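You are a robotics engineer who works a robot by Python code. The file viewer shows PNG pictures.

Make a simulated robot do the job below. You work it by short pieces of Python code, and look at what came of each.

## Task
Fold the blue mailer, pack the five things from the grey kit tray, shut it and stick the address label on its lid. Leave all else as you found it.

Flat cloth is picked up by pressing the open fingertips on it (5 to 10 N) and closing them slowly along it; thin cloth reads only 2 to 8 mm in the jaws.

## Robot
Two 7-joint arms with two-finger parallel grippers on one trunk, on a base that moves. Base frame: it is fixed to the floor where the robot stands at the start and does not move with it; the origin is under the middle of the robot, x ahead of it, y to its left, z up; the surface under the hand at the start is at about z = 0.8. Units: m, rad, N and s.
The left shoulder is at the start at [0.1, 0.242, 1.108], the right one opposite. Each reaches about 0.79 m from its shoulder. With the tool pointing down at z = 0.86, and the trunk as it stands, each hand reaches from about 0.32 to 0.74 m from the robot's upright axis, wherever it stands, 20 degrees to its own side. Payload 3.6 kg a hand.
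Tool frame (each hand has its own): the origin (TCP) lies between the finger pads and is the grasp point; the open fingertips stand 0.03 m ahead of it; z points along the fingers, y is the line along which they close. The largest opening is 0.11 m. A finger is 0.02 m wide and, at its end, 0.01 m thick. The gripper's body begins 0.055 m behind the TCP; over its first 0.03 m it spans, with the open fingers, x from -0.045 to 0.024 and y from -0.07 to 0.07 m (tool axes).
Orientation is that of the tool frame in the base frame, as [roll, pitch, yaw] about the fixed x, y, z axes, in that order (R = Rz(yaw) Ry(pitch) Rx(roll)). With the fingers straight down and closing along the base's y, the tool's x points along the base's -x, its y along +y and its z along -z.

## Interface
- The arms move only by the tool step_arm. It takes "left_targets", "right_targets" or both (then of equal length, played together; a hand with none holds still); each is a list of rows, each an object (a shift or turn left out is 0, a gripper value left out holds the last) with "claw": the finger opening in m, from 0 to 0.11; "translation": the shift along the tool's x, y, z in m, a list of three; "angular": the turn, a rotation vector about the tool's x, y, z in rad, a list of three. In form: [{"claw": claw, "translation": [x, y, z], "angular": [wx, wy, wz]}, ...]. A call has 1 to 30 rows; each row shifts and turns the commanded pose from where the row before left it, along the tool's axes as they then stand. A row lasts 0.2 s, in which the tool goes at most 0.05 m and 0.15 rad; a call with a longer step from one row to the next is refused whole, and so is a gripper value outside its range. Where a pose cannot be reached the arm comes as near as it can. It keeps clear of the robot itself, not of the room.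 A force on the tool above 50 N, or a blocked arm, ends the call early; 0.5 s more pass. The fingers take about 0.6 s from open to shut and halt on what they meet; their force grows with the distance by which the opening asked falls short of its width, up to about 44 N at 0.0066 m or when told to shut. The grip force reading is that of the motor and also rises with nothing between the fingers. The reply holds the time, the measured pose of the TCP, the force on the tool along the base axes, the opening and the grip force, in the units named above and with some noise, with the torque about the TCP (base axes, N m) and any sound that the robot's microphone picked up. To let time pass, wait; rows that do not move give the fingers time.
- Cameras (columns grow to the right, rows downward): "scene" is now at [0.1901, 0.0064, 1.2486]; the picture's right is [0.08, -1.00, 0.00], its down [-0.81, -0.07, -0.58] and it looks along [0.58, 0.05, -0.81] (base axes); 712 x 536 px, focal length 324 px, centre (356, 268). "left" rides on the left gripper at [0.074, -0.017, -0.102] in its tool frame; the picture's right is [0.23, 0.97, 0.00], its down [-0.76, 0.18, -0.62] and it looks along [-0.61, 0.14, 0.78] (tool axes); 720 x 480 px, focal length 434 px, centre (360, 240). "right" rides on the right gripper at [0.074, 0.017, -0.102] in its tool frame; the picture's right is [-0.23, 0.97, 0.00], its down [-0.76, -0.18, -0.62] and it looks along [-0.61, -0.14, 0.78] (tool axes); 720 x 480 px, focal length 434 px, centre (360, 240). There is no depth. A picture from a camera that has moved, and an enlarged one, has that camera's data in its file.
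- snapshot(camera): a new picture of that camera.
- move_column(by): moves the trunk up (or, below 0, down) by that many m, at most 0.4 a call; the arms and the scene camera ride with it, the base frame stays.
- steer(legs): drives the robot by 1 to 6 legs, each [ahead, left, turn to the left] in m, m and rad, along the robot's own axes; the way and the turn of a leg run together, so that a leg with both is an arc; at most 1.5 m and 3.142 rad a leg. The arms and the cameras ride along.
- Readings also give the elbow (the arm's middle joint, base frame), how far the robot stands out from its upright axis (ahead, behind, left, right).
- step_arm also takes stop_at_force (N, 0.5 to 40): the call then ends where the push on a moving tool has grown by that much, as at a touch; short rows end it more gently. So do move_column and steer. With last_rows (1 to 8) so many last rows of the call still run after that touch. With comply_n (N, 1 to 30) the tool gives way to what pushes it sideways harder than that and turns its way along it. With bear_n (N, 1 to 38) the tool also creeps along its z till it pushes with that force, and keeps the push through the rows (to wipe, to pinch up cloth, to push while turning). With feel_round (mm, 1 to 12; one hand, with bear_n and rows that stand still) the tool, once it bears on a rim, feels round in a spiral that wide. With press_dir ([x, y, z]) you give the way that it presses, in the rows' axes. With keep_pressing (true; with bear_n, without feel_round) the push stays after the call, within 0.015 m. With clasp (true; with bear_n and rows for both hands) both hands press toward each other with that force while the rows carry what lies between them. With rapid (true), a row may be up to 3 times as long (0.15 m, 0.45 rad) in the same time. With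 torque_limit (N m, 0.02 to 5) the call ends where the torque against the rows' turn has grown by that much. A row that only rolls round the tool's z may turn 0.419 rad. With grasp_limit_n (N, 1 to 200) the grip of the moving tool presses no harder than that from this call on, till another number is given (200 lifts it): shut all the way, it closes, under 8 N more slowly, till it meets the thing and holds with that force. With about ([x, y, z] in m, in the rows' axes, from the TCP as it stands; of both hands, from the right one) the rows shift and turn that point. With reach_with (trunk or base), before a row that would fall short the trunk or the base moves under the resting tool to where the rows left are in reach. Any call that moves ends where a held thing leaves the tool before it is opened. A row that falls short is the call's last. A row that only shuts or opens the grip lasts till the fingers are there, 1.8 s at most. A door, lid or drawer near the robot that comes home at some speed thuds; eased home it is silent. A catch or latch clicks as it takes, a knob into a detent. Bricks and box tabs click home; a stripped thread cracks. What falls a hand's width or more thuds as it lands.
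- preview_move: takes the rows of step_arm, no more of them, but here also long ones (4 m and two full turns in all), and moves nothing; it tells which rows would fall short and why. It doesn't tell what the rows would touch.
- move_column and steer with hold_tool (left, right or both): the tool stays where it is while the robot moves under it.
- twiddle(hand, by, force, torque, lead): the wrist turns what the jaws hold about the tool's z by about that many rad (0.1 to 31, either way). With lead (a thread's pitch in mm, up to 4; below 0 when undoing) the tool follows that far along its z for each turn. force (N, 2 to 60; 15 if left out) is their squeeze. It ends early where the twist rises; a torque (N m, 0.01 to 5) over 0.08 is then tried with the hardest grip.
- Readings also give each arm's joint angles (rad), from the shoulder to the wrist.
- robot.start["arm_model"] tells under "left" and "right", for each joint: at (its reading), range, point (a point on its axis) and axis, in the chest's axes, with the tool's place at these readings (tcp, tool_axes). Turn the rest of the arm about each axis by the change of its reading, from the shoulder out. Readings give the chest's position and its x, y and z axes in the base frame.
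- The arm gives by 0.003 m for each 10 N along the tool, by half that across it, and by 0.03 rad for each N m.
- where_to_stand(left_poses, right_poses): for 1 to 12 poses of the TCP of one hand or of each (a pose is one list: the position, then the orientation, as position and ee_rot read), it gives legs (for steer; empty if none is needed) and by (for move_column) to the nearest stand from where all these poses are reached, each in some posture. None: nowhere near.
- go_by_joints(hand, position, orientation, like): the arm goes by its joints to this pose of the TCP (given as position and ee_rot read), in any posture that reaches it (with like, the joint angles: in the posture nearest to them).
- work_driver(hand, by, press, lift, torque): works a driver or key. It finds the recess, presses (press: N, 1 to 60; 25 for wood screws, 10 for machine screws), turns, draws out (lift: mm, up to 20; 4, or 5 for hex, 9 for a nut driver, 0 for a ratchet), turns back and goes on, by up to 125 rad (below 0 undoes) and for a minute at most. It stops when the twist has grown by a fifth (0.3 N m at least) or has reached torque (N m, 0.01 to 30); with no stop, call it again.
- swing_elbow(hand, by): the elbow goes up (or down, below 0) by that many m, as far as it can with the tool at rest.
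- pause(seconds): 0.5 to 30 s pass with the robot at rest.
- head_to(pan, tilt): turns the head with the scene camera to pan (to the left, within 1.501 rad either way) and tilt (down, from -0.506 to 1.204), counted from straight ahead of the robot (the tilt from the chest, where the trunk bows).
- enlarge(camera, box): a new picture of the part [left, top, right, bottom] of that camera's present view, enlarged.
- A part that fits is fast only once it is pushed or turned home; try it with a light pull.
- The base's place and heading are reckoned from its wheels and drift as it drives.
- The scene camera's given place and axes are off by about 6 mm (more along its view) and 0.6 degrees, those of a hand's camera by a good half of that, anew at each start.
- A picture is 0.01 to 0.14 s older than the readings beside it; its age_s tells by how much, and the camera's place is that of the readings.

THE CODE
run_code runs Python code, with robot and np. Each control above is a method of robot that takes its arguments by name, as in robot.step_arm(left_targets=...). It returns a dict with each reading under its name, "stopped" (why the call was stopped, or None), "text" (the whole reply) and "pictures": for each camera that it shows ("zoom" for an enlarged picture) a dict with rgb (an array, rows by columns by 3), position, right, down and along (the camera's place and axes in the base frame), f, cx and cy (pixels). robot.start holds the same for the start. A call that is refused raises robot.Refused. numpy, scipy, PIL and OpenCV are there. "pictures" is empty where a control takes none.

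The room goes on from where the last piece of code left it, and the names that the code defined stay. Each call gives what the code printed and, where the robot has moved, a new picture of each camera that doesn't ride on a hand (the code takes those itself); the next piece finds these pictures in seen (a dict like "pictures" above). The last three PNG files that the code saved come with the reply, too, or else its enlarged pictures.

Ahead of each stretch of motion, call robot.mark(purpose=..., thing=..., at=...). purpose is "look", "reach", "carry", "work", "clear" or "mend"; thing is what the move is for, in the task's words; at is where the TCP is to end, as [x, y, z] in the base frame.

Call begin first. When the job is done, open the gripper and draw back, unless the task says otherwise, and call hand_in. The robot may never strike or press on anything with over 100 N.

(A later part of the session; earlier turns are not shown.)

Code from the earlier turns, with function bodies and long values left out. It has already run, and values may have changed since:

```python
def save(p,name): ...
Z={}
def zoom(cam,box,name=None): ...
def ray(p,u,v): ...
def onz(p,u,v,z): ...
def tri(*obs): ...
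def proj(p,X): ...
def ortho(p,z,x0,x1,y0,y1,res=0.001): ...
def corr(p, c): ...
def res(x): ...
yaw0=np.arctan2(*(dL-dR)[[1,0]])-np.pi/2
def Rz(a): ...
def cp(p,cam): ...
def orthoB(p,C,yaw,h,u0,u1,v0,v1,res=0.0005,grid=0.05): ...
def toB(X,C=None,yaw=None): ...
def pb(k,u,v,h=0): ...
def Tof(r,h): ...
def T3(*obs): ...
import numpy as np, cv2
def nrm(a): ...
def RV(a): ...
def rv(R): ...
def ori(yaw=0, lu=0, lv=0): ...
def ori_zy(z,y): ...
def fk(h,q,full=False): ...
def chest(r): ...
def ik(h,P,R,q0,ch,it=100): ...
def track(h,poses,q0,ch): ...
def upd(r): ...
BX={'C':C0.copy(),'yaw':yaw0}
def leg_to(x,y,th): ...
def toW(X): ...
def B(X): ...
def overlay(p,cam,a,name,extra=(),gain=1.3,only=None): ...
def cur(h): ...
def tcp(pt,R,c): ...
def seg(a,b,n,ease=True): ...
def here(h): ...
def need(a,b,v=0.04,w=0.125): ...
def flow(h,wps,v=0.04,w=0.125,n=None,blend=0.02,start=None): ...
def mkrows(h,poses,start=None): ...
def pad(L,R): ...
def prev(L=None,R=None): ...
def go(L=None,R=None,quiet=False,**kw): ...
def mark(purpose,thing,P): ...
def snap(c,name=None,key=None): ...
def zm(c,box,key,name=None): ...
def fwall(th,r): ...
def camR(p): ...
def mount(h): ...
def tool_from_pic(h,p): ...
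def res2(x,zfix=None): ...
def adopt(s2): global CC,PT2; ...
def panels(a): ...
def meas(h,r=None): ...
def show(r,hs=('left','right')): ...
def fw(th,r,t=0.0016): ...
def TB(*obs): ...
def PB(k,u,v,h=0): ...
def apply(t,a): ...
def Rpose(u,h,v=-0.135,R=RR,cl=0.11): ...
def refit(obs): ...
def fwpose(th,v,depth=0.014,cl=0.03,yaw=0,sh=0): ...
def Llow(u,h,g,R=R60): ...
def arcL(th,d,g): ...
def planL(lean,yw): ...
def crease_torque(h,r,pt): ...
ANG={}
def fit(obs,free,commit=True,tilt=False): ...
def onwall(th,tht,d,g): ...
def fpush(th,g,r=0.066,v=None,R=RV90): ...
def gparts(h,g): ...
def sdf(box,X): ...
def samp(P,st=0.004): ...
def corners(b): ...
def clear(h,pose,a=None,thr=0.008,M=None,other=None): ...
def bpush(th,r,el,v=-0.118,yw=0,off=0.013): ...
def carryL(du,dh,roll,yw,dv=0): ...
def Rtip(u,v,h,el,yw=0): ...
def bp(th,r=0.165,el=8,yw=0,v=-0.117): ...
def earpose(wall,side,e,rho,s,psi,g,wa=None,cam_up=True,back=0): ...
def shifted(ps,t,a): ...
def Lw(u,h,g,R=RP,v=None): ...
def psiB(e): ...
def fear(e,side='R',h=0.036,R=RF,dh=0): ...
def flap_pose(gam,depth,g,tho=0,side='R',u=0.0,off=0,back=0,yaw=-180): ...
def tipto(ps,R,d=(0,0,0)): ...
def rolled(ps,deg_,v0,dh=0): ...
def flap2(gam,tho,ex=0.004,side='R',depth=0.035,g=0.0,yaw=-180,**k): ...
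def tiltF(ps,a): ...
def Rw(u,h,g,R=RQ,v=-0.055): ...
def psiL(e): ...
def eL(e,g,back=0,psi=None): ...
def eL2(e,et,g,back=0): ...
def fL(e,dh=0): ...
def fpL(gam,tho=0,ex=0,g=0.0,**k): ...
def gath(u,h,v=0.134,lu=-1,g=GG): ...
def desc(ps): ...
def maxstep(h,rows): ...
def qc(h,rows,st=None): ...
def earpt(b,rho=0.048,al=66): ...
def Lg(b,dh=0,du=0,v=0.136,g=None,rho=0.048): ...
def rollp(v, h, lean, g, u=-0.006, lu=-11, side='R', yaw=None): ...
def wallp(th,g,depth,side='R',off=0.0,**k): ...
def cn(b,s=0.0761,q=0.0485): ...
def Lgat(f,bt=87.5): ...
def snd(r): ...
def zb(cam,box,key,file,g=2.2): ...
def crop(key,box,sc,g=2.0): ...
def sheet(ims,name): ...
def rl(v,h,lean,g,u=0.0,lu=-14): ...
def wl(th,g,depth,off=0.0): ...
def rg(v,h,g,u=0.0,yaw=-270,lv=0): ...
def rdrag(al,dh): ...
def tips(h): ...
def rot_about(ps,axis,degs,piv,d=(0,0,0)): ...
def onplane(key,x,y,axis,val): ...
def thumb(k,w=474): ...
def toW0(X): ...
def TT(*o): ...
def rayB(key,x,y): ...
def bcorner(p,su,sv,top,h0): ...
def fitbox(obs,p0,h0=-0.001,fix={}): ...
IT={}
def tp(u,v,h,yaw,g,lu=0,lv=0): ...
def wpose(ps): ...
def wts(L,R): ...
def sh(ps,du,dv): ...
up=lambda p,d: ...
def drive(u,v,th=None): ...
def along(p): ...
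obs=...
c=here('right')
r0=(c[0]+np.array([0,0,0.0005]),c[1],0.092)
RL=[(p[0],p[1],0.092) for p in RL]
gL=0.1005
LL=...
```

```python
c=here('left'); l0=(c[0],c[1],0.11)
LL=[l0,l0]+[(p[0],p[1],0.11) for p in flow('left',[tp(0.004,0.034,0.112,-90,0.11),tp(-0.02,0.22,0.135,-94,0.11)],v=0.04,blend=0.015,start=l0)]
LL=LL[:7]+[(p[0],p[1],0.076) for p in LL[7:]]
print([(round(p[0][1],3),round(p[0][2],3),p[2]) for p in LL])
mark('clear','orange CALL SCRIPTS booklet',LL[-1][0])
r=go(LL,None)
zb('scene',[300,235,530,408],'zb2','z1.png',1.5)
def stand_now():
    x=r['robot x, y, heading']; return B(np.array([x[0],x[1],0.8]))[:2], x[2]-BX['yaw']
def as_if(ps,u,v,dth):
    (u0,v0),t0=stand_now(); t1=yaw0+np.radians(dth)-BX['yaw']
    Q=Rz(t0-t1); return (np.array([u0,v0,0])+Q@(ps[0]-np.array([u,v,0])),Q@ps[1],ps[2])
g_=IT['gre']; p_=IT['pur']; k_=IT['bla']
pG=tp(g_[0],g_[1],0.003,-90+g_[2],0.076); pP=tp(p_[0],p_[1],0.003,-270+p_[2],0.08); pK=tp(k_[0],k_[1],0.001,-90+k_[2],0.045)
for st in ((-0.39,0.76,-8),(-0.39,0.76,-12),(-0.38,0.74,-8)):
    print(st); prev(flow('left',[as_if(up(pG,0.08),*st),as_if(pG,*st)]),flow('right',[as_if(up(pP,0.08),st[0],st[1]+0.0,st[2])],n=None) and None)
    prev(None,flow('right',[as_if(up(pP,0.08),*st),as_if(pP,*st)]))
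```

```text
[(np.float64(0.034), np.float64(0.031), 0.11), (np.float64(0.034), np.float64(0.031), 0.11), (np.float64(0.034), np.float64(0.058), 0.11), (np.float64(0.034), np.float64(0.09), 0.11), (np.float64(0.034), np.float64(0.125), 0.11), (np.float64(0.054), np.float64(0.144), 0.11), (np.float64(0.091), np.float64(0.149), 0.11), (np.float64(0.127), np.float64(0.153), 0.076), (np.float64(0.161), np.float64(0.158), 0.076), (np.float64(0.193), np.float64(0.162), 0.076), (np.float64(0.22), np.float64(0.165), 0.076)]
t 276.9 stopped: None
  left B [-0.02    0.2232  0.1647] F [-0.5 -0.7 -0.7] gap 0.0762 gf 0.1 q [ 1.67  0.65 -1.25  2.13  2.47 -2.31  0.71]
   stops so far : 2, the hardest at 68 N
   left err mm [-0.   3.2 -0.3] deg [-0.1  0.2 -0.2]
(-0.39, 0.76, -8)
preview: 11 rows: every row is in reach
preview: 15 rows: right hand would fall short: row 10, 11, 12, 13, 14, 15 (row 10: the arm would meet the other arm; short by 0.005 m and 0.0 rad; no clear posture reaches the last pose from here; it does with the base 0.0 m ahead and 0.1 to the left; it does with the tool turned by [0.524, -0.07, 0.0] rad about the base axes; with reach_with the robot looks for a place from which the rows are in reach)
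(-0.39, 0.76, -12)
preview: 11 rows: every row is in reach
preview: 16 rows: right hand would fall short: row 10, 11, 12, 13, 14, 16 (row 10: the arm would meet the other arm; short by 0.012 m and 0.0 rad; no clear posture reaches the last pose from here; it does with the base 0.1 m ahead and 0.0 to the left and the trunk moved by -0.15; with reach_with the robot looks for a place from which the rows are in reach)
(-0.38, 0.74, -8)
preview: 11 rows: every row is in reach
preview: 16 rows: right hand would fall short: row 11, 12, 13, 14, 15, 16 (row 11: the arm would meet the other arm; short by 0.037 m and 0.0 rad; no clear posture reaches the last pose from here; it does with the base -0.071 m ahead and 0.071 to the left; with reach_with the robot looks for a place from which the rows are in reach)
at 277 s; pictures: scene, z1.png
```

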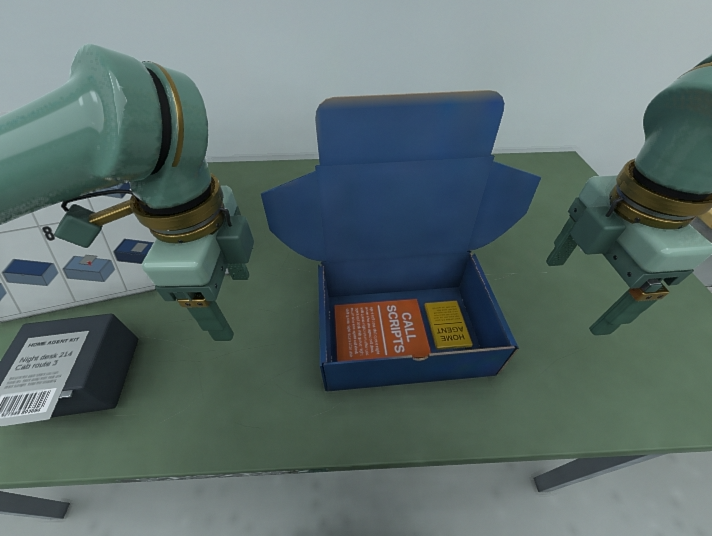

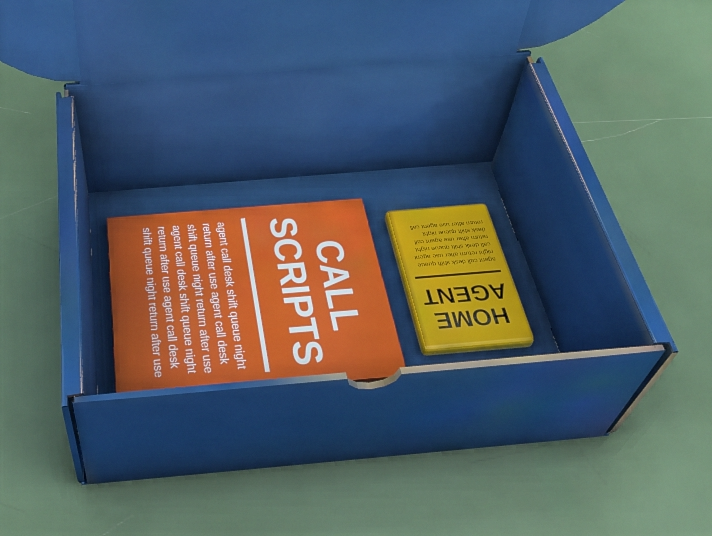

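```python
st=(-0.39,0.77,-8)
Lx=flow('left',[as_if(tp(0.04,1.05,0.14,-90,0.076),*st)]); 
ok1=prev(Lx,flow('right',[as_if(up(pP,0.08),*st),as_if(pP,*st)])); ok2=prev(flow('left',[as_if(up(pG,0.08),*st),as_if(pG,*st)]),None)
print([np.round(PB('s_t2',x,y,-0.002),3) for x,y in ((183,484),(712,459))],[np.round(PB('s_b2',x,y,-0.002),3) for x,y in ((0,478),(712,446))])
# where do the hands end up
(u0,v0),t0=stand_now(); t1=yaw0+np.radians(st[2])-BX['yaw']
for h in ('left','right'):
    p=here(h); Q=Rz(t1-t0); e=(np.array([st[0],st[1],0])+Q@(p[0]-np.array([u0,v0,0])),Q@p[1],p[2]); print(h,desc(e),clear(h,e,ANG,0.06))
    for f_ in (0.15,0.3,0.5,0.7):
        Q=Rz(f_*(t1-t0)); e=(np.array([u0+f_*(st[0]-u0),v0+f_*(st[1]-v0),0])+Q@(p[0]-np.array([u0,v0,0])),Q@p[1],p[2]); print('   ',np.round(e[0],3),clear(h,e,ANG,0.05))
```

```text
preview: 15 rows: every row is in reach
preview: 11 rows: every row is in reach
[array([-0.132,  1.039, -0.002]), array([-0.165,  0.399, -0.002])] [array([-0.149,  0.52 , -0.002]), array([-0.195, -0.357, -0.002])]
left P=[0.0461 0.8287 0.165 ] z=[ 0.  0. -1.] y=[ 0.978 -0.209  0.   ] c=0.076 []
    [-0.01   0.311  0.165] []
    [0.001 0.403 0.165] []
    [0.014 0.525 0.165] []
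    [0.027 0.646 0.165] []
right P=[-0.0363  0.4262  0.165 ] z=[ 0.  0. -1.] y=[-0.99   0.141  0.   ] c=0.092 []
    [-0.043 -0.098  0.165] []
    [-0.042 -0.006  0.165] []
    [-0.04   0.117  0.165] []
    [-0.038  0.241  0.165] []
at 277 s; pictures: scene
```

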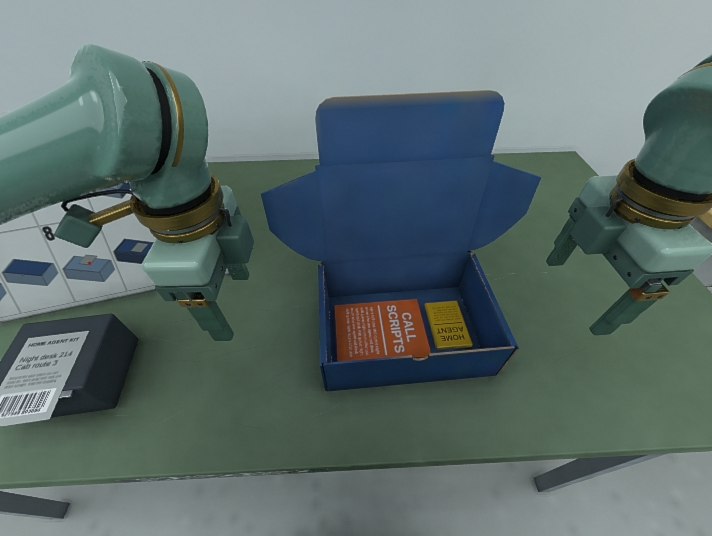

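```python
mark('reach','green HEADSET ADAPTER box and purple EAR CUSHIONS box',[0.046,0.83,0.165])
r=drive(st[0],st[1],yaw0+np.radians(st[2]))
print(desc(here('left')),desc(here('right')))
snap('scene',None,'s_t3'); snap('left','l.png','l_t3')
```

```text
drive [-0.015  0.672 -0.141] stopped None [-0.391  0.761 -0.003] -0.386 []
P=[0.041  0.8161 0.1651] z=[-0.002  0.003 -1.   ] y=[ 0.977 -0.213 -0.003] c=0.076 P=[-0.0398  0.411   0.1663] z=[ 0.002  0.002 -1.   ] y=[-0.989  0.147 -0.002] c=0.092
at 281 s; pictures: scene, l.png
```

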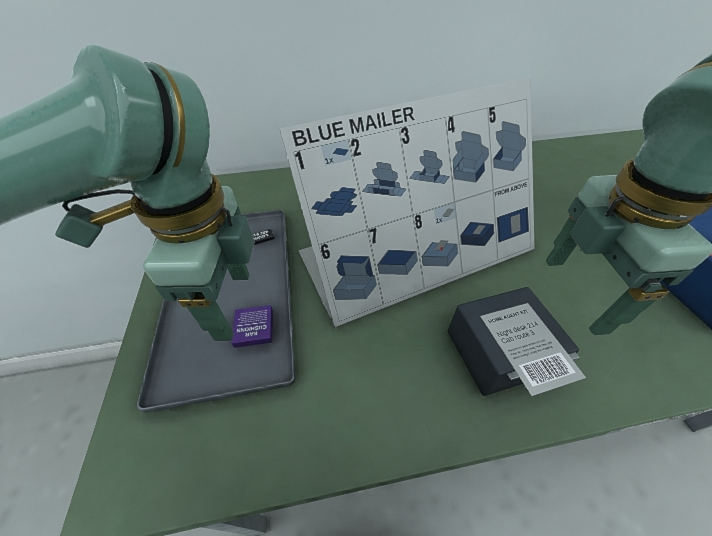

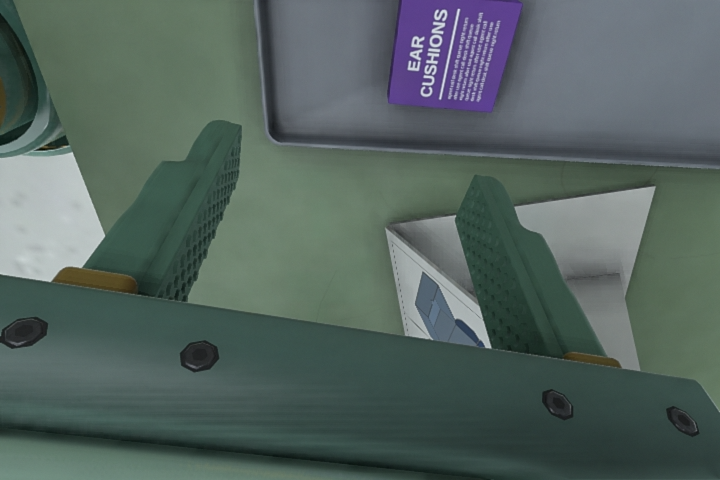

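```python
zm('scene',[190,205,310,355],'sc1','z1.png'); zm('scene',[455,175,545,255],'cardlab','z2.png'); zm('scene',[440,275,610,405],'lab1','z3.png')
```

```text
at 281 s; pictures: z1.png, z2.png, z3.png
```

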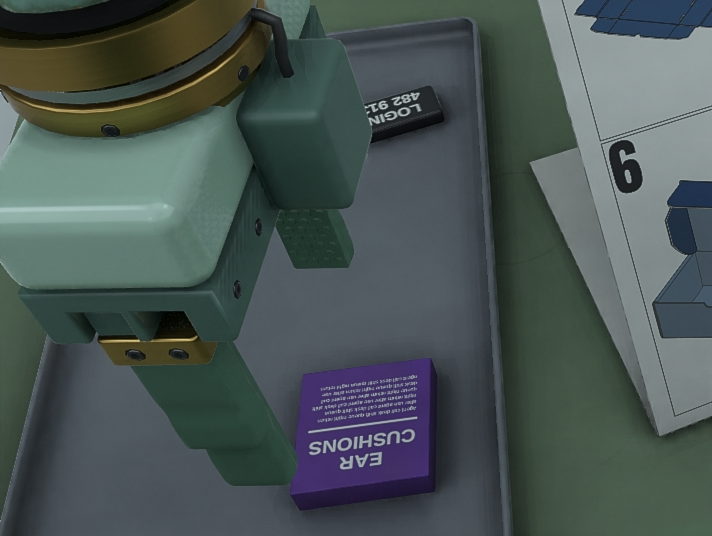

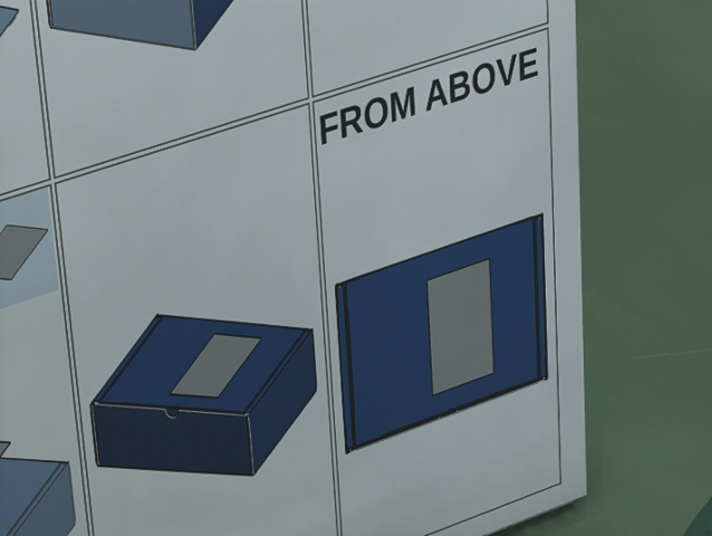

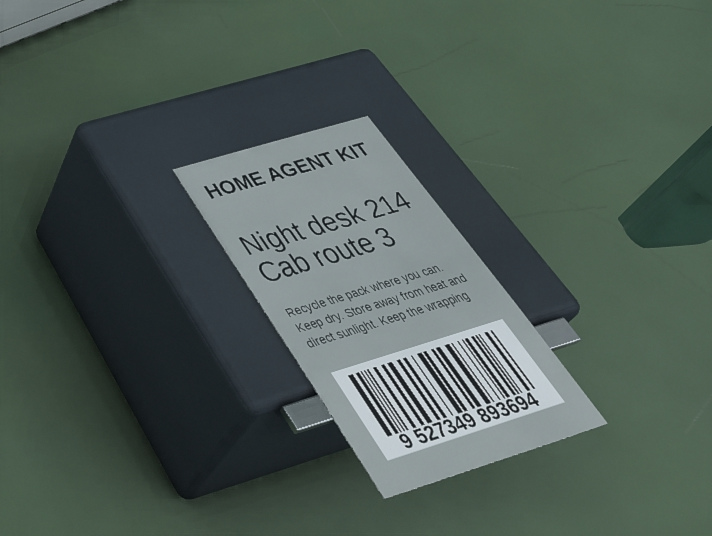

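```python
import cv2
Hh=cv2.getPerspectiveTransform(np.float32([(335,284),(543,213),(547,379),(346,453)]),np.float32([(0.0835,0.125),(0.0835,-0.125),(-0.0835,-0.125),(-0.0835,0.125)]))
lab=cv2.perspectiveTransform(np.float32([[(427,280),(490,259),(494,372),(433,395)]]),Hh)[0]; print(np.round(lab,4),lab.mean(0))
pn_=fitbox([('sc1',290,492,(-1,1,1)),('sc1',435,473,(-1,-1,1)),('sc1',432,359,(1,-1,1)),('sc1',302,374,(1,1,1)),('sc1',299,509,(-1,1,0)),('sc1',435,490,(-1,-1,0))],IT['pur'])
d_=pn_[:2]-IT['pur'][:2]; print('drift',d_,pn_[2]-IT['pur'][2])
print('black corner now',PB('sc1',444,108,0.007),'was',bcorner(IT['bla'],-1,-1,1,-0.001))
IT2={k:v.copy() for k,v in IT.items()}
for k in IT2: IT2[k][:2]+=d_
g_=IT2['gre']; yG=-90+g_[2]
LW=[tp(0.26,0.895,0.09,yG,0.076),tp(g_[0],g_[1],0.05,yG,0.076),tp(g_[0],g_[1],0.032,yG,0.076)]
LL=flow('left',LW,v=0.045,blend=0.02)
print([clear('left',p,ANG,0.03) for p in LL])
if prev(LL+[tp(g_[0],g_[1],0.003,yG,0.076)],None):
    mark('reach','green HEADSET ADAPTER box',tp(g_[0],g_[1],0.003,yG,0.076)[0])
    r=go(LL,None); snap('left','l.png','l_g1')
```

```text
[[ 0.0574  0.018 ]
 [ 0.0566 -0.0586]
 [-0.0566 -0.0587]
 [-0.0574  0.0172]] [ 0.     -0.0205]
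[ 0.096   0.8235 -4.5144  0.0607  0.0593  0.0139] res mm [0.5 1.7 0.7 0.6 0.1 1.1]
drift [-0.0091 -0.0062] -0.010759273268805991
black corner now [0.3011 0.7756 0.007 ] was [0.3085 0.7837 0.0069]
[[], [], [], [], [], [], [], [], []]
preview: 10 rows: every row is in reach
t 283.2 stopped: None
  left B [0.3169 0.9133 0.0605] F [-0.3  0.3 -0.3] gap 0.0762 gf 0.0 q [ 1.45  0.34 -0.82  0.77  1.64 -2.15 -0.52]
   stops so far : 2, the hardest at 68 N
   left err mm [ 0.5  0.4 -1.5] deg [-0.2  0.  -0.1]
at 283 s; pictures: scene, l.png
```

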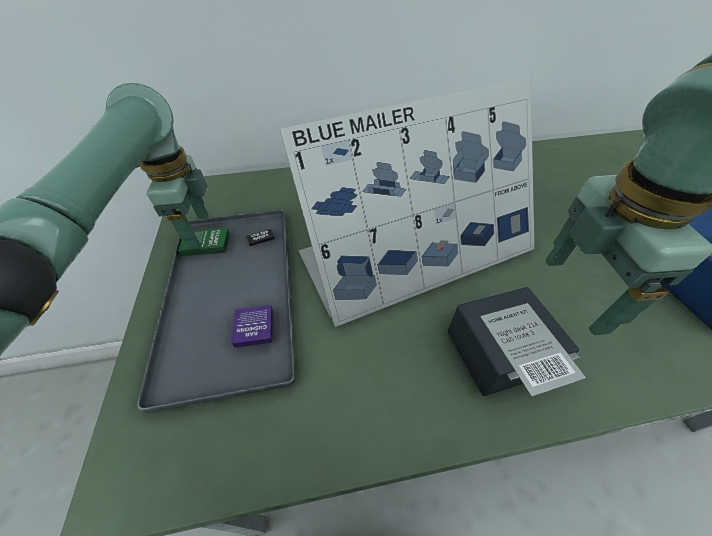

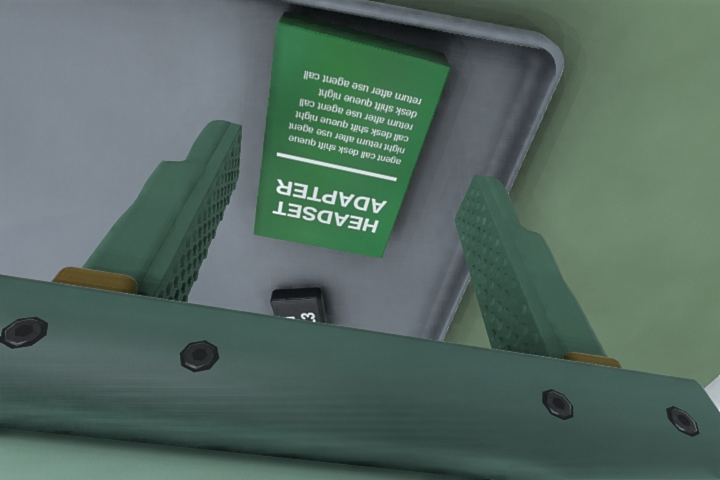

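```python
gn=fitbox([('l_g1',277,26,(-1,1,1)),('l_g1',450,68,(1,1,1)),('l_g1',383,258,(1,-1,1)),('l_g1',254,235,(-1,-1,1)),('l_g1',285,12,(-1,1,0))],IT2['gre'],h0=0.0005)
yG=-90+gn[2]
rows=[tp(gn[0],gn[1],h,yG,0.076) for h in (0.02,0.009,0.0045)]+[tp(gn[0],gn[1],0.0045,yG,0.0525)]*2
r=go(rows,None)
if 0.052<r['left_finger_gap']<0.06 and r['left_grasp_force']>10:
    g0=here('left'); gL=0.0525
    LL=flow('left',[(g0[0]+np.array([0,0,0.05]),g0[1],gL),tp(0.17,1.01,0.125,-96,gL),tp(0.04,1.05,0.14,-96,gL)],v=0.045,blend=0.025)
    p_=pn_; yP=-270+p_[2]
    RL=[(p[0],p[1],0.08) for p in flow('right',[tp(0.0,0.68,0.13,-276,0.08),tp(0.08,0.81,0.09,yP,0.08),tp(p_[0]+0.002,p_[1],0.034,yP,0.08)],v=0.045,blend=0.025)]
    print(len(LL),len(RL),[clear('right',p,ANG,0.04,other=LL[min(i,len(LL)-1)]) for i,p in enumerate(RL)])
    if prev(LL,RL):
        mark('carry','green HEADSET ADAPTER box',LL[-1][0])
        r=go(LL,RL); snap('left','l.png','l_g2'); snap('right','r.png','r_p1')
```

```text
[ 0.3108  0.9113 -6.5536  0.0544  0.0807  0.0186] res mm [0.2 0.2 0.  0.2 0. ]
t 285.0 stopped: None
  left B [0.3126 0.9123 0.0338] F [-0.5 -0.1 -0.2] gap 0.0551 gf 16.7 q [ 1.4   0.35 -0.83  0.79  1.6  -2.09 -0.54]
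   left_mean force : [0.03, 0.13, 0.0]
   right_mean force : [0.21, 0.07, 0.12]
   stops so far : 2, the hardest at 68 N
   left err mm [ 1.8  1.  -0.7] deg [-0.   0.2 -0. ]
10 13 [[], [], [], [], [], [], [], [], [], [], [], [], ['tip+/table 36', 'tip-/table 36']]
preview: 13 rows: every row is in reach
t 288.6 stopped: None
  left B [0.0419 1.0485 0.1691] F [-0.5 -0.5 -1. ] gap 0.0551 gf 17.3 q [ 1.34  1.44 -0.88  2.26  2.49 -2.25  0.12]
  right B [0.0949 0.8251 0.064 ] F [-0.6  0.7 -1. ] gap 0.0798 gf 0.0 q [ 1.68 -0.28 -1.61  1.1  -2.24  1.84  2.27]
   stops so far : 2, the hardest at 68 N
   left err mm [ 1.9 -1.5 -0.9] deg [ 0.1  0.1 -0.1]
   right err mm [-3.1  1.6  0. ] deg [-0.1  0.   0.1]
at 289 s; pictures: scene, l.png, r.png
```

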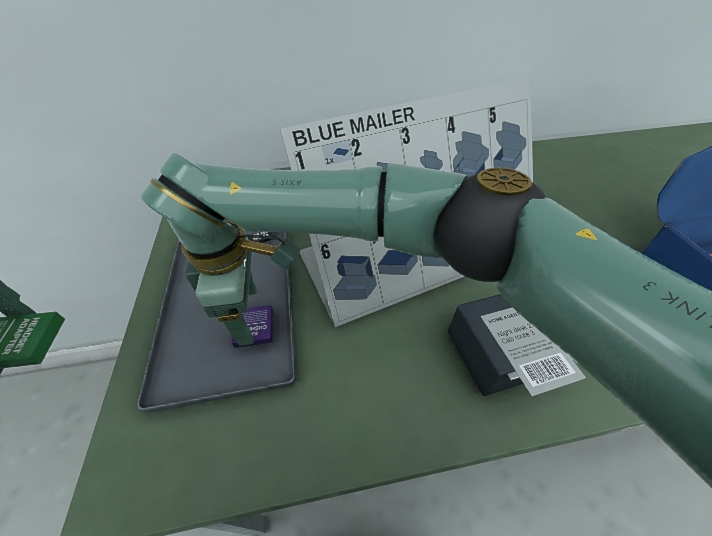

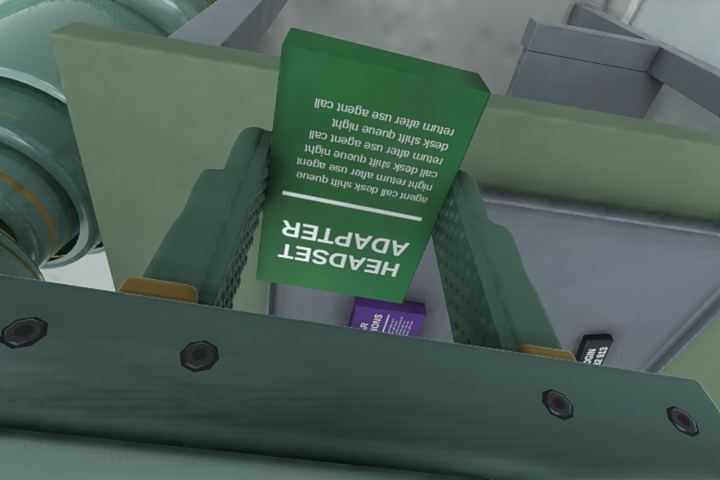

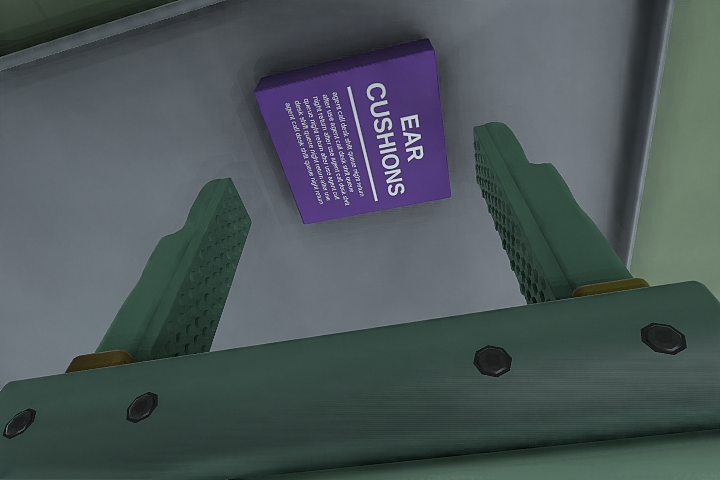

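```python
pp=fitbox([('r_p1',254,92,(1,-1,1)),('r_p1',435,51,(-1,-1,1)),('r_p1',452,197,(-1,1,1)),('r_p1',304,224,(1,1,1)),('r_p1',428,38,(-1,-1,0)),('r_p1',261,78,(1,-1,0))],pn_,h0=0.0005)
yP=-270+pp[2]; uu,vv=pp[0]+0.002,pp[1]-0.001
rows=[tp(uu,vv,h,yP,0.08) for h in (0.02,0.009,0.0045)]+[tp(uu,vv,0.0045,yP,0.0555)]*2
if prev(None,rows):
  mark('reach','purple EAR CUSHIONS box',rows[-1][0])
  r=go(None,rows)
  if 0.055<r['right_finger_gap']<0.064 and r['right_grasp_force']>10:
    g0=here('right'); gR=0.0555
    RL=flow('right',[(g0[0]+np.array([0,0,0.05]),g0[1],gR),tp(-0.01,0.63,0.13,-278,gR)],v=0.045,blend=0.025)
    LL=[here('left')]*2+flow('left',[tp(0.03,0.87,0.14,-98,gL)],v=0.04)
    print([clear('right',p,ANG,0.04,other=LL[min(i,len(LL)-1)]) for i,p in enumerate(RL)])
    if prev(LL,RL):
        mark('carry','purple EAR CUSHIONS box and green box',[0.0,-0.07,0.16])
        r=go(LL,RL); snap('right','r.png','r_p2')
```

```text
[ 0.0922  0.8242 -4.6585  0.0616  0.0571  0.0151] res mm [0.2 0.2 0.3 0.1 0.3 0.2]
preview: 5 rows: every row is in reach
t 291.2 stopped: None
  right B [0.0921 0.8239 0.0326] F [ 0.2 -0.1 -0.4] gap 0.0599 gf 24.8 q [ 1.62 -0.28 -1.63  1.08 -2.26  1.79  2.29]
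   left_mean force : [0.15, 0.08, -0.58]
   right_mean force : [0.0, 0.19, 0.01]
   stops so far : 2, the hardest at 68 N
   right err mm [-2.1  0.7 -1.9] deg [-0.1  0.2  0.3]
[['tip+/table 36', 'tip-/table 36'], [], ['body/card 39'], ['tip-/card 31'], [], [], [], []]
preview: 8 rows: every row is in reach
t 293.4 stopped: None
  left B [0.0308 0.8705 0.1691] F [ 0.9  0.2 -0.8] gap 0.0551 gf 17.6 q [ 1.63  0.83 -1.18  2.26  2.52 -2.34  0.74]
  right B [-0.0131  0.6331  0.1611] F [ 0.3 -0.  -0.3] gap 0.0599 gf 25.1 q [ 1.85  0.43 -1.47  2.08 -2.15  2.04  2.51]
   stops so far : 2, the hardest at 68 N
   left err mm [ 0.8  0.5 -0.9] deg [-0.4 -0.1 -0.3]
   right err mm [-3.1  3.1  1.1] deg [-0.2 -0.  -0.1]
at 293 s; pictures: scene, r.png
```

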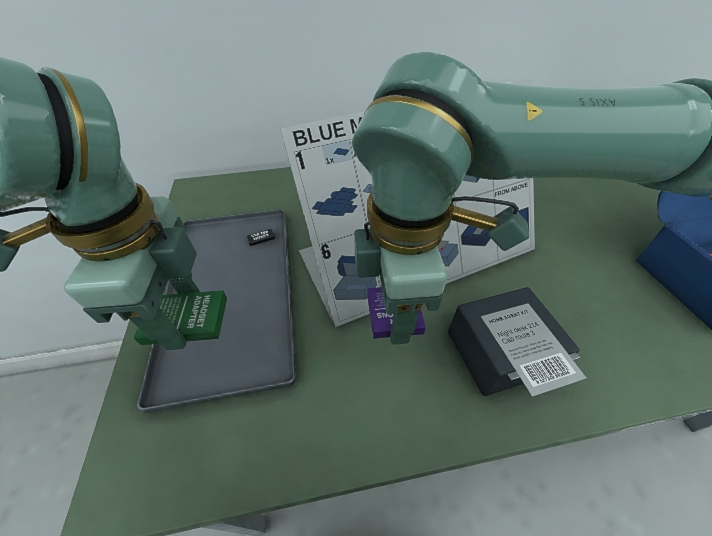

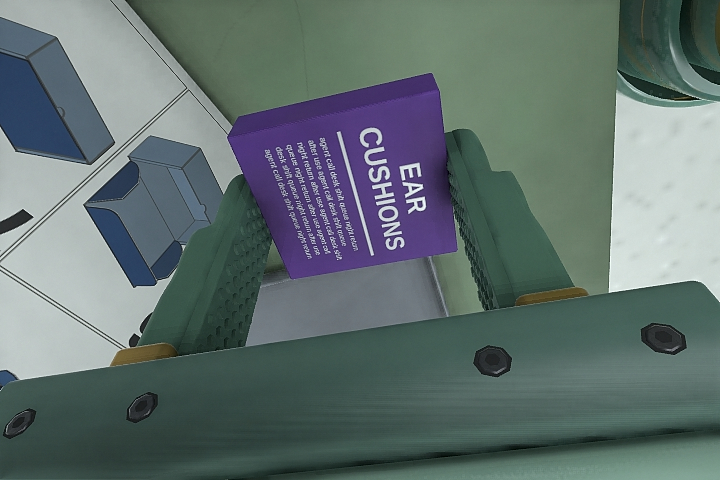

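```python
r=drive(-0.437,0.10)
zb('scene',[300,235,530,408],'zb3','z1.png',1.7); snap('scene',None,'s_b3'); snap('right','r.png','r_b3')
```

```text
drive [ 0.023 -0.662  0.143] stopped None [-0.44   0.126 -0.003] -0.231 []
at 297 s; pictures: scene, z1.png, r.png
```

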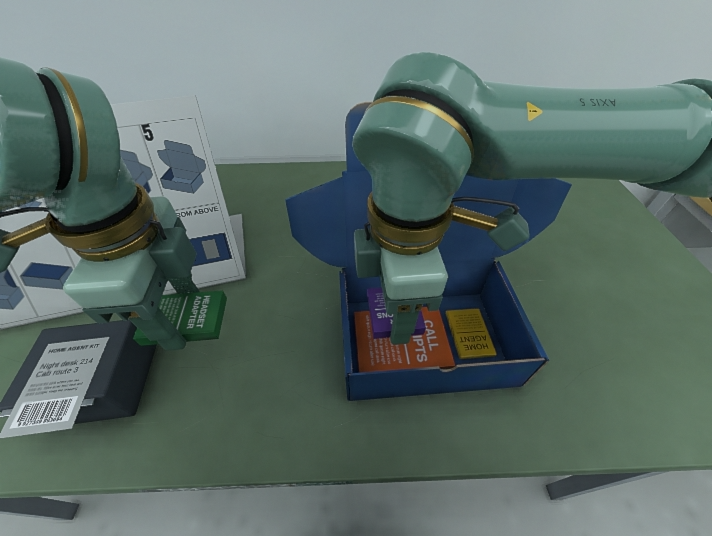

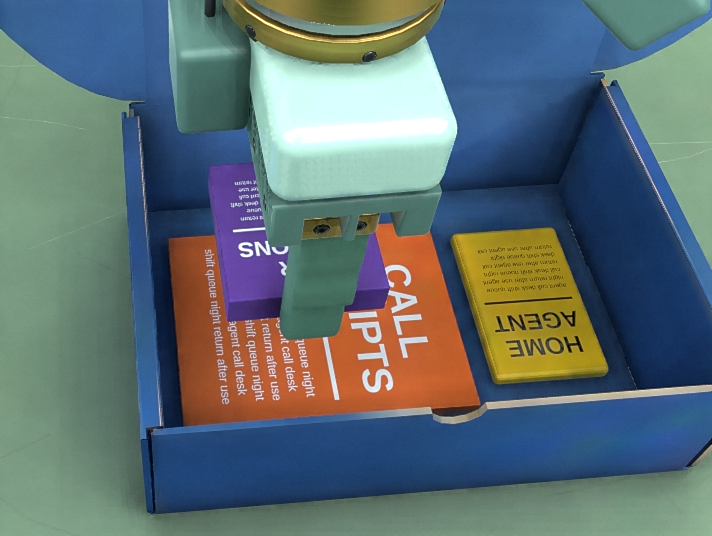

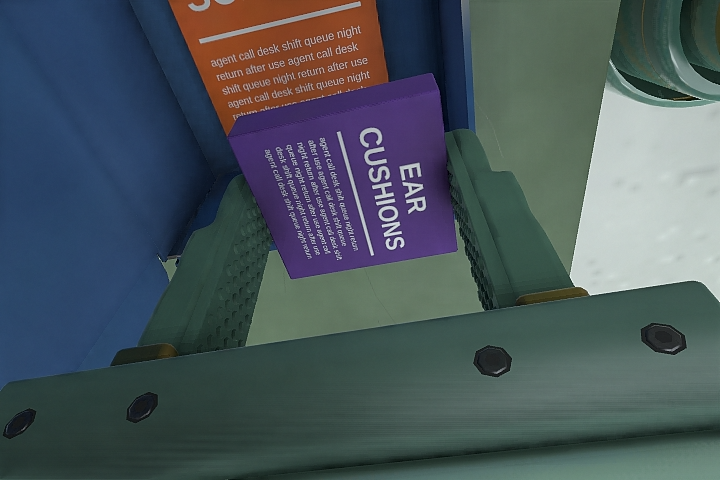

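```python
obs=[('zb3',150,432,'F',1),('zb3',156,513,'F',0),('zb3',688,467,'F',3),('zb3',131,105,'B',1),('zb3',604,76,'B',2),('s_b3',546,359,'F',2),('s_b3',286,201,'wL',5),('s_b3',571,184,'wR',5),('r_b3',166,259,'B',1)]
f=fit(obs,['F','B'],commit=True)
print(fitbox([('zb3',490,378,(-1,1,1)),('zb3',609,370,(-1,-1,1)),('zb3',554,226,(1,-1,1)),('zb3',450,234,(1,1,1))],[0.006,-0.073,0,0.0825,0.056,0.0075],h0=0,fix={5:0.0075}))
RL=flow('right',[tp(0.005,-0.066,0.11,-270,gR),tp(0.007,-0.072,0.06,-270,gR),tp(0.007,-0.072,0.018,-270,gR)],v=0.035,w=0.125,blend=0.012)+[tp(0.007,-0.072,0.012,-270,gR),tp(0.007,-0.072,0.009,-270,gR)]
print([clear('right',(p[0],p[1],0.06),ANG,0.012) for p in RL])
if prev(None,RL):
    mark('carry','purple EAR CUSHIONS box',RL[-1][0])
    r=go(None,RL)
```

```text
{'x': -7.7, 'y': -2.5, 'yaw': 0.2, 'F': 91.5, 'B': 85.8} res px [2.  1.4 5.1 1.7 1.  1.3 0.4 0.7 3.2]
[ 0.0066 -0.0721 -0.83    0.0826  0.057   0.0075] res mm [0.5 0.2 0.5 0.7]
[ 0.0066 -0.0721 -0.83    0.0826  0.057   0.0075]
[[], [], [], [], [], [], [], [], ['tip+/base 12', 'tip-/base 12', 'body/lid 12'], ['tip+/base 9', 'tip-/base 9', 'body/lid 12', 'tip+/table 11', 'tip-/table 11']]
preview: 10 rows: every row is in reach
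t 299.6 stopped: None
  right B [ 0.0046 -0.0723  0.0393] F [ 0.2  0.6 -0.5] gap 0.0599 gf 25.1 q [ 1.61  0.84 -1.61  2.09 -2.32  1.78  2.26]
   stops so far : 2, the hardest at 68 N
   right err mm [-2.4 -0.3  0.3] deg [ 0.1  0.1 -0. ]
at 300 s; pictures: scene
```

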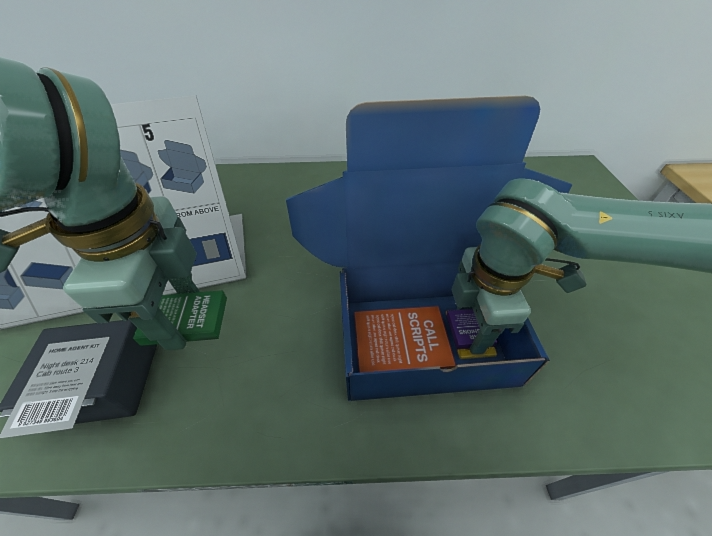

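```python
c=here('right'); ra=(c[0]+np.array([0,0,-0.0012]),c[1],gR); r0=(ra[0],c[1],0.072)
RL=[ra,ra,r0]+[(p[0],p[1],0.072) for p in flow('right',[tp(0.004,-0.075,0.115,-270,0.072),tp(-0.045,-0.19,0.135,-270,0.072)],v=0.04,blend=0.015,start=r0)]
LL=[here('left')]*5+flow('left',[tp(0.0,0.085,0.128,-90,gL),tp(0.0045,0.061,0.105,-90,gL),tp(0.0045,0.061,0.021,-90,gL)],v=0.035,blend=0.012)+[tp(0.0045,0.061,0.014,-90,gL),tp(0.0045,0.061,0.0102,-90,gL)]
print([clear('left',(p[0],p[1],0.056),ANG,0.012,other=RL[min(i,len(RL)-1)]) for i,p in enumerate(LL)])
if prev(LL,RL):
    mark('carry','green HEADSET ADAPTER box',LL[-1][0])
    r=go(LL,RL)
```

```text
[[], [], [], [], [], [], [], [], [], [], [], [], [], [], [], [], [], ['tip+/base 10', 'tip-/base 10']]
preview: 18 rows: every row is in reach
t 303.9 stopped: None
  left B [0.0041 0.0625 0.0403] F [ 0.7  0.6 -1. ] gap 0.0551 gf 17.4 q [ 1.38  0.04 -1.35  1.64  1.96 -2.23  0.76]
  right B [-0.0425 -0.1905  0.165 ] F [ 0.2 -0.5  1.2] gap 0.0719 gf 0.0 q [ 1.94  1.29 -1.54  2.28 -2.12  2.06  1.85]
   stops so far : 2, the hardest at 68 N
   left err mm [-0.4  1.5  0.1] deg [0.1 0.1 0.3]
   right err mm [ 2.5 -0.5 -0. ] deg [ 0.1  0.2 -0.1]
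at 304 s; pictures: scene
```

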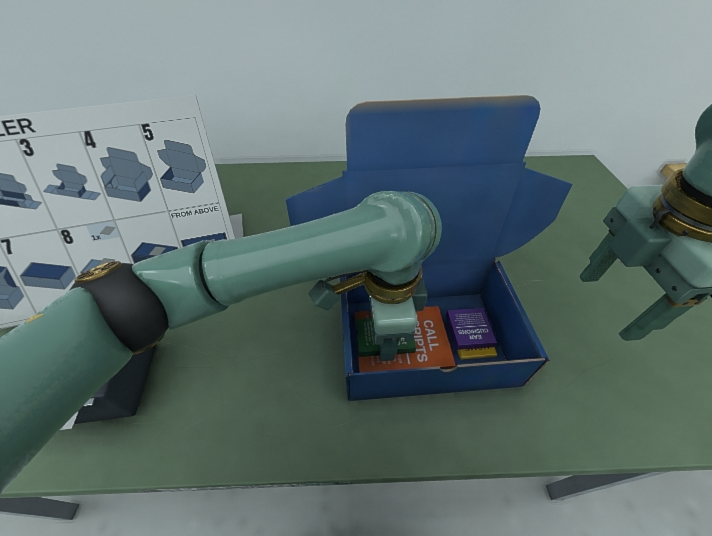

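```python
c=here('left'); la=(c[0]+np.array([0,0,-0.0012]),c[1],gL); l0=(la[0],c[1],0.066)
LL=[la,la,l0]+[(p[0],p[1],0.066) for p in flow('left',[tp(0.004,0.062,0.115,-90,0.066),tp(-0.02,0.29,0.14,-78,0.045,lv=8)],v=0.045,blend=0.015,start=l0)]
LL=LL[:8]+[(p[0],p[1],0.045) for p in LL[8:]]
print([clear('left',p,ANG,0.012) for p in LL])
mark('clear','green HEADSET ADAPTER box',LL[-1][0])
r=go(LL,None)
zb('scene',[320,245,560,410],'zb4','z1.png',1.5)
st=(-0.388,0.70,-8)
k_=IT['bla'].copy(); k_[:2]+=np.array([-0.005,-0.004]); pK=tp(k_[0],k_[1],0.002,-90+k_[2],0.045,lv=8)
if prev(flow('left',[as_if(up(pK,0.08),*st),as_if(pK,*st)]),None):
    mark('reach','black LOGIN token',[0.046,0.80,0.17])
    r=drive(st[0],st[1],yaw0+np.radians(st[2]))
    print(desc(here('left'))); snap('scene',None,'s_t4'); snap('left','l.png','l_t4')
```

```text
[['tip+/base 9', 'tip-/base 9', 'tip+/table 11', 'tip-/table 11'], ['tip+/base 9', 'tip-/base 9', 'tip+/table 11', 'tip-/table 11'], ['tip+/base 9', 'tip-/base 9', 'tip+/table 11', 'tip-/table 11'], [], [], [], [], [], [], [], [], []]
t 306.9 stopped: None
  left B [-0.021   0.2946  0.1677] F [-0.1  0.5 -0.8] gap 0.0452 gf 0.1 q [ 1.52  0.86 -1.07  2.26  2.43 -2.21  0.81]
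   stops so far : 2, the hardest at 68 N
   left err mm [-1.   0.4 -2. ] deg [-0.1 -0.3 -0.2]
preview: 10 rows: every row is in reach
drive [-0.013  0.572 -0.152] stopped None [-0.386  0.69  -0.003] -0.377 []
P=[0.0424 0.7976 0.1683] z=[-0.019 -0.138 -0.99 ] y=[ 0.998  0.06  -0.027] c=0.045
at 310 s; pictures: scene, z1.png, l.png
```

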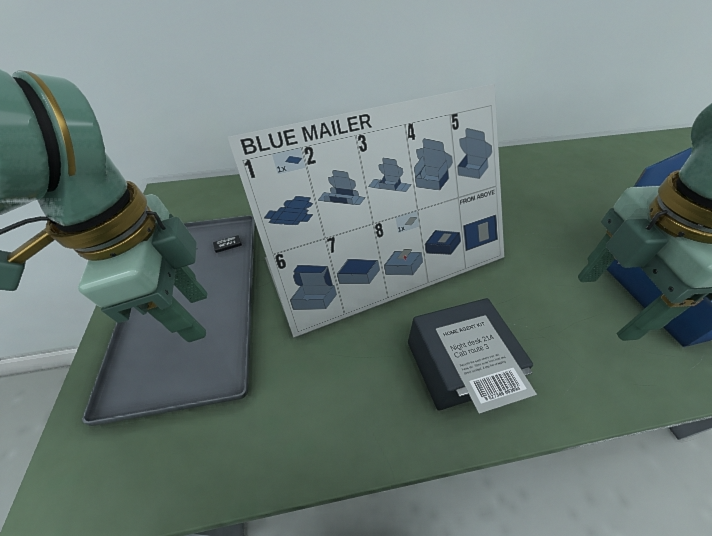

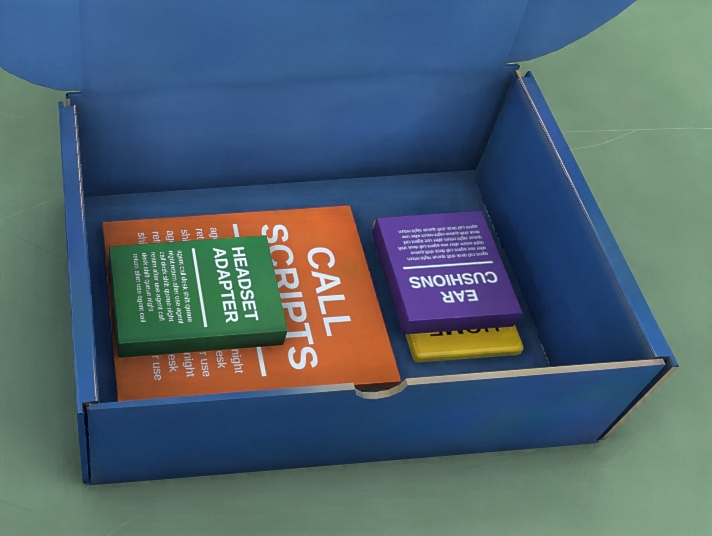

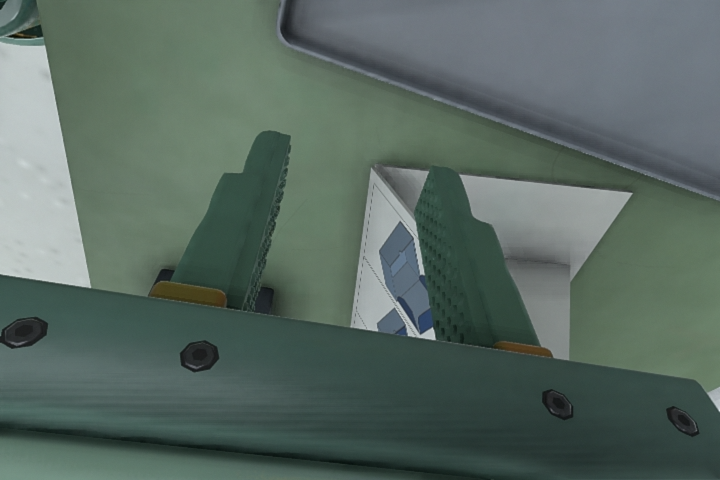

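```python
k1=np.array(PB('s_t4',227.5,241.5,0.0075)); print('token',k1,'card foot',PB('s_t4',294,336,-0.002),'top',TB(('s_t4',229,137),('s_t3',281,130)))
yK=-90+IT['bla'][2]
LW=[tp(0.20,0.835,0.10,yK,0.045,lv=8),tp(k1[0]-0.003,k1[1]+0.004,0.045,yK,0.045,lv=8),tp(k1[0]-0.003,k1[1],0.026,yK,0.045,lv=8)]
LL=flow('left',LW,v=0.045,blend=0.02)
print([clear('left',p,ANG,0.05) for p in LL+[tp(k1[0],k1[1],0.002,yK,0.045,lv=8)]])
if prev(LL+[tp(k1[0],k1[1],0.002,yK,0.045,lv=8)],None):
    mark('reach','black LOGIN token',tp(k1[0],k1[1],0.002,yK,0.045,lv=8)[0])
    r=go(LL,None); snap('left','l.png','l_k1')
```

```text
token [0.3158 0.8093 0.0075] card foot [ 0.0773  0.7011 -0.002 ] top (array([0.2024, 0.7252, 0.2693]), [0.0004, 0.0004])
[[], [], [], [], [], [], ['joint/card 33'], ['joint/card 31', 'tip+/table 26', 'tip-/table 27'], ['joint/card 36', 'tip+/table 2', 'fing+/table 33', 'tip-/table 3', 'fing-/table 35']]
preview: 9 rows: every row is in reach
t 312.4 stopped: None
  left B [0.3128 0.812  0.0571] F [-1.3 -0.3  0.3] gap 0.0452 gf 0.1 q [ 1.42  0.36 -0.86  0.88  1.75 -2.06 -0.18]
   stops so far : 2, the hardest at 68 N
   left err mm [-0.1 -1.5  1.4] deg [ 0.2  0.2 -0.1]
at 312 s; pictures: scene, l.png
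```

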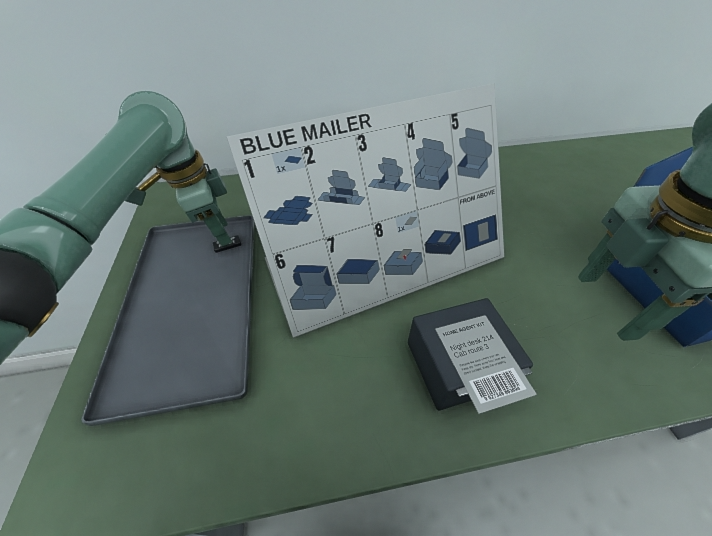

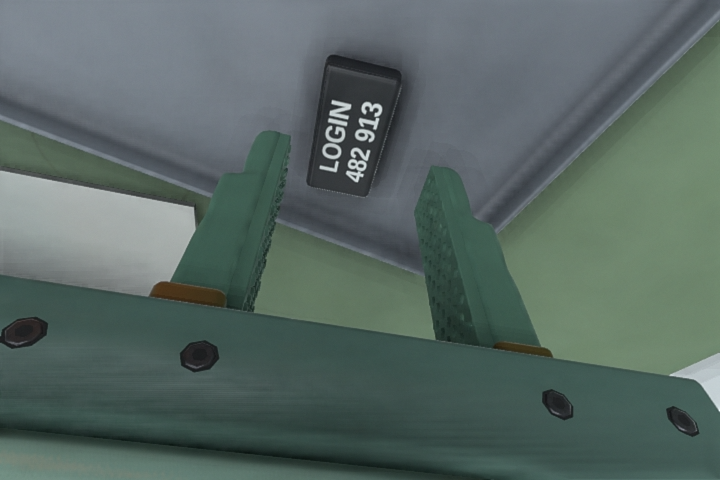

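```python
kn=fitbox([('l_k1',324,65,(-1,1,1)),('l_k1',403,82,(1,1,1)),('l_k1',368,198,(1,-1,1)),('l_k1',305,185,(-1,-1,1)),('l_k1',328,53,(-1,1,0))],[0.313,0.81,10.7,0.025,0.052,0.008],h0=0.0005)
yK=-90+kn[2]; gK=0.0205
rows=[tp(kn[0],kn[1]+0.0005,h,yK,0.045,lv=8) for h in (0.014,0.006,0.0022)]+[tp(kn[0],kn[1]+0.0005,0.0022,yK,gK,lv=8)]*2
r=go(rows,None)
if 0.021<r['left_finger_gap']<0.03 and r['left_grasp_force']>10:
    g0=here('left')
    LL=flow('left',[(g0[0]+np.array([0,0.01,0.04]),g0[1],gK),tp(0.19,0.84,0.11,-88,gK,lv=8),tp(0.025,0.75,0.135,-98,gK,lv=8)],v=0.045,blend=0.025)
    print([clear('left',p,ANG,0.04) for p in LL])
    if prev(LL,None):
        mark('carry','black LOGIN token',[0.004,-0.012,0.04])
        r=go(LL,None); snap('left','l.png','l_k2'); snap('scene',None,'s_t5')
```

```text
[ 0.308   0.809  11.2768  0.0259  0.0503  0.009 ] res mm [0.3 0.3 0.  0.1 0.2]
t 314.6 stopped: None
  left B [0.3086 0.8131 0.0326] F [-2.  -0.4  2.2] gap 0.0251 gf 26.2 q [ 1.37  0.37 -0.87  0.89  1.71 -2.   -0.2 ]
   left_mean force : [-1.38, 0.68, 1.59]
   right_mean force : [-0.15, 0.13, 0.14]
   stops so far : 2, the hardest at 68 N
   left err mm [ 0.6 -0.6  0.7] deg [ 0.2  0.1 -0.1]
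[['joint/card 35', 'tip+/table 30', 'tip-/table 31'], [], [], [], [], [], [], [], [], []]
preview: 10 rows: every row is in reach
t 317.2 stopped: None
  left B [0.025  0.752  0.1669] F [-0.  -1.4  1.1] gap 0.0251 gf 26.1 q [ 1.54  0.7  -1.1   2.27  2.39 -2.23  0.78]
   stops so far : 2, the hardest at 68 N
   left err mm [-0.  -2.2  2.2] deg [-0.1 -0.1  0.1]
at 317 s; pictures: scene, l.png
```

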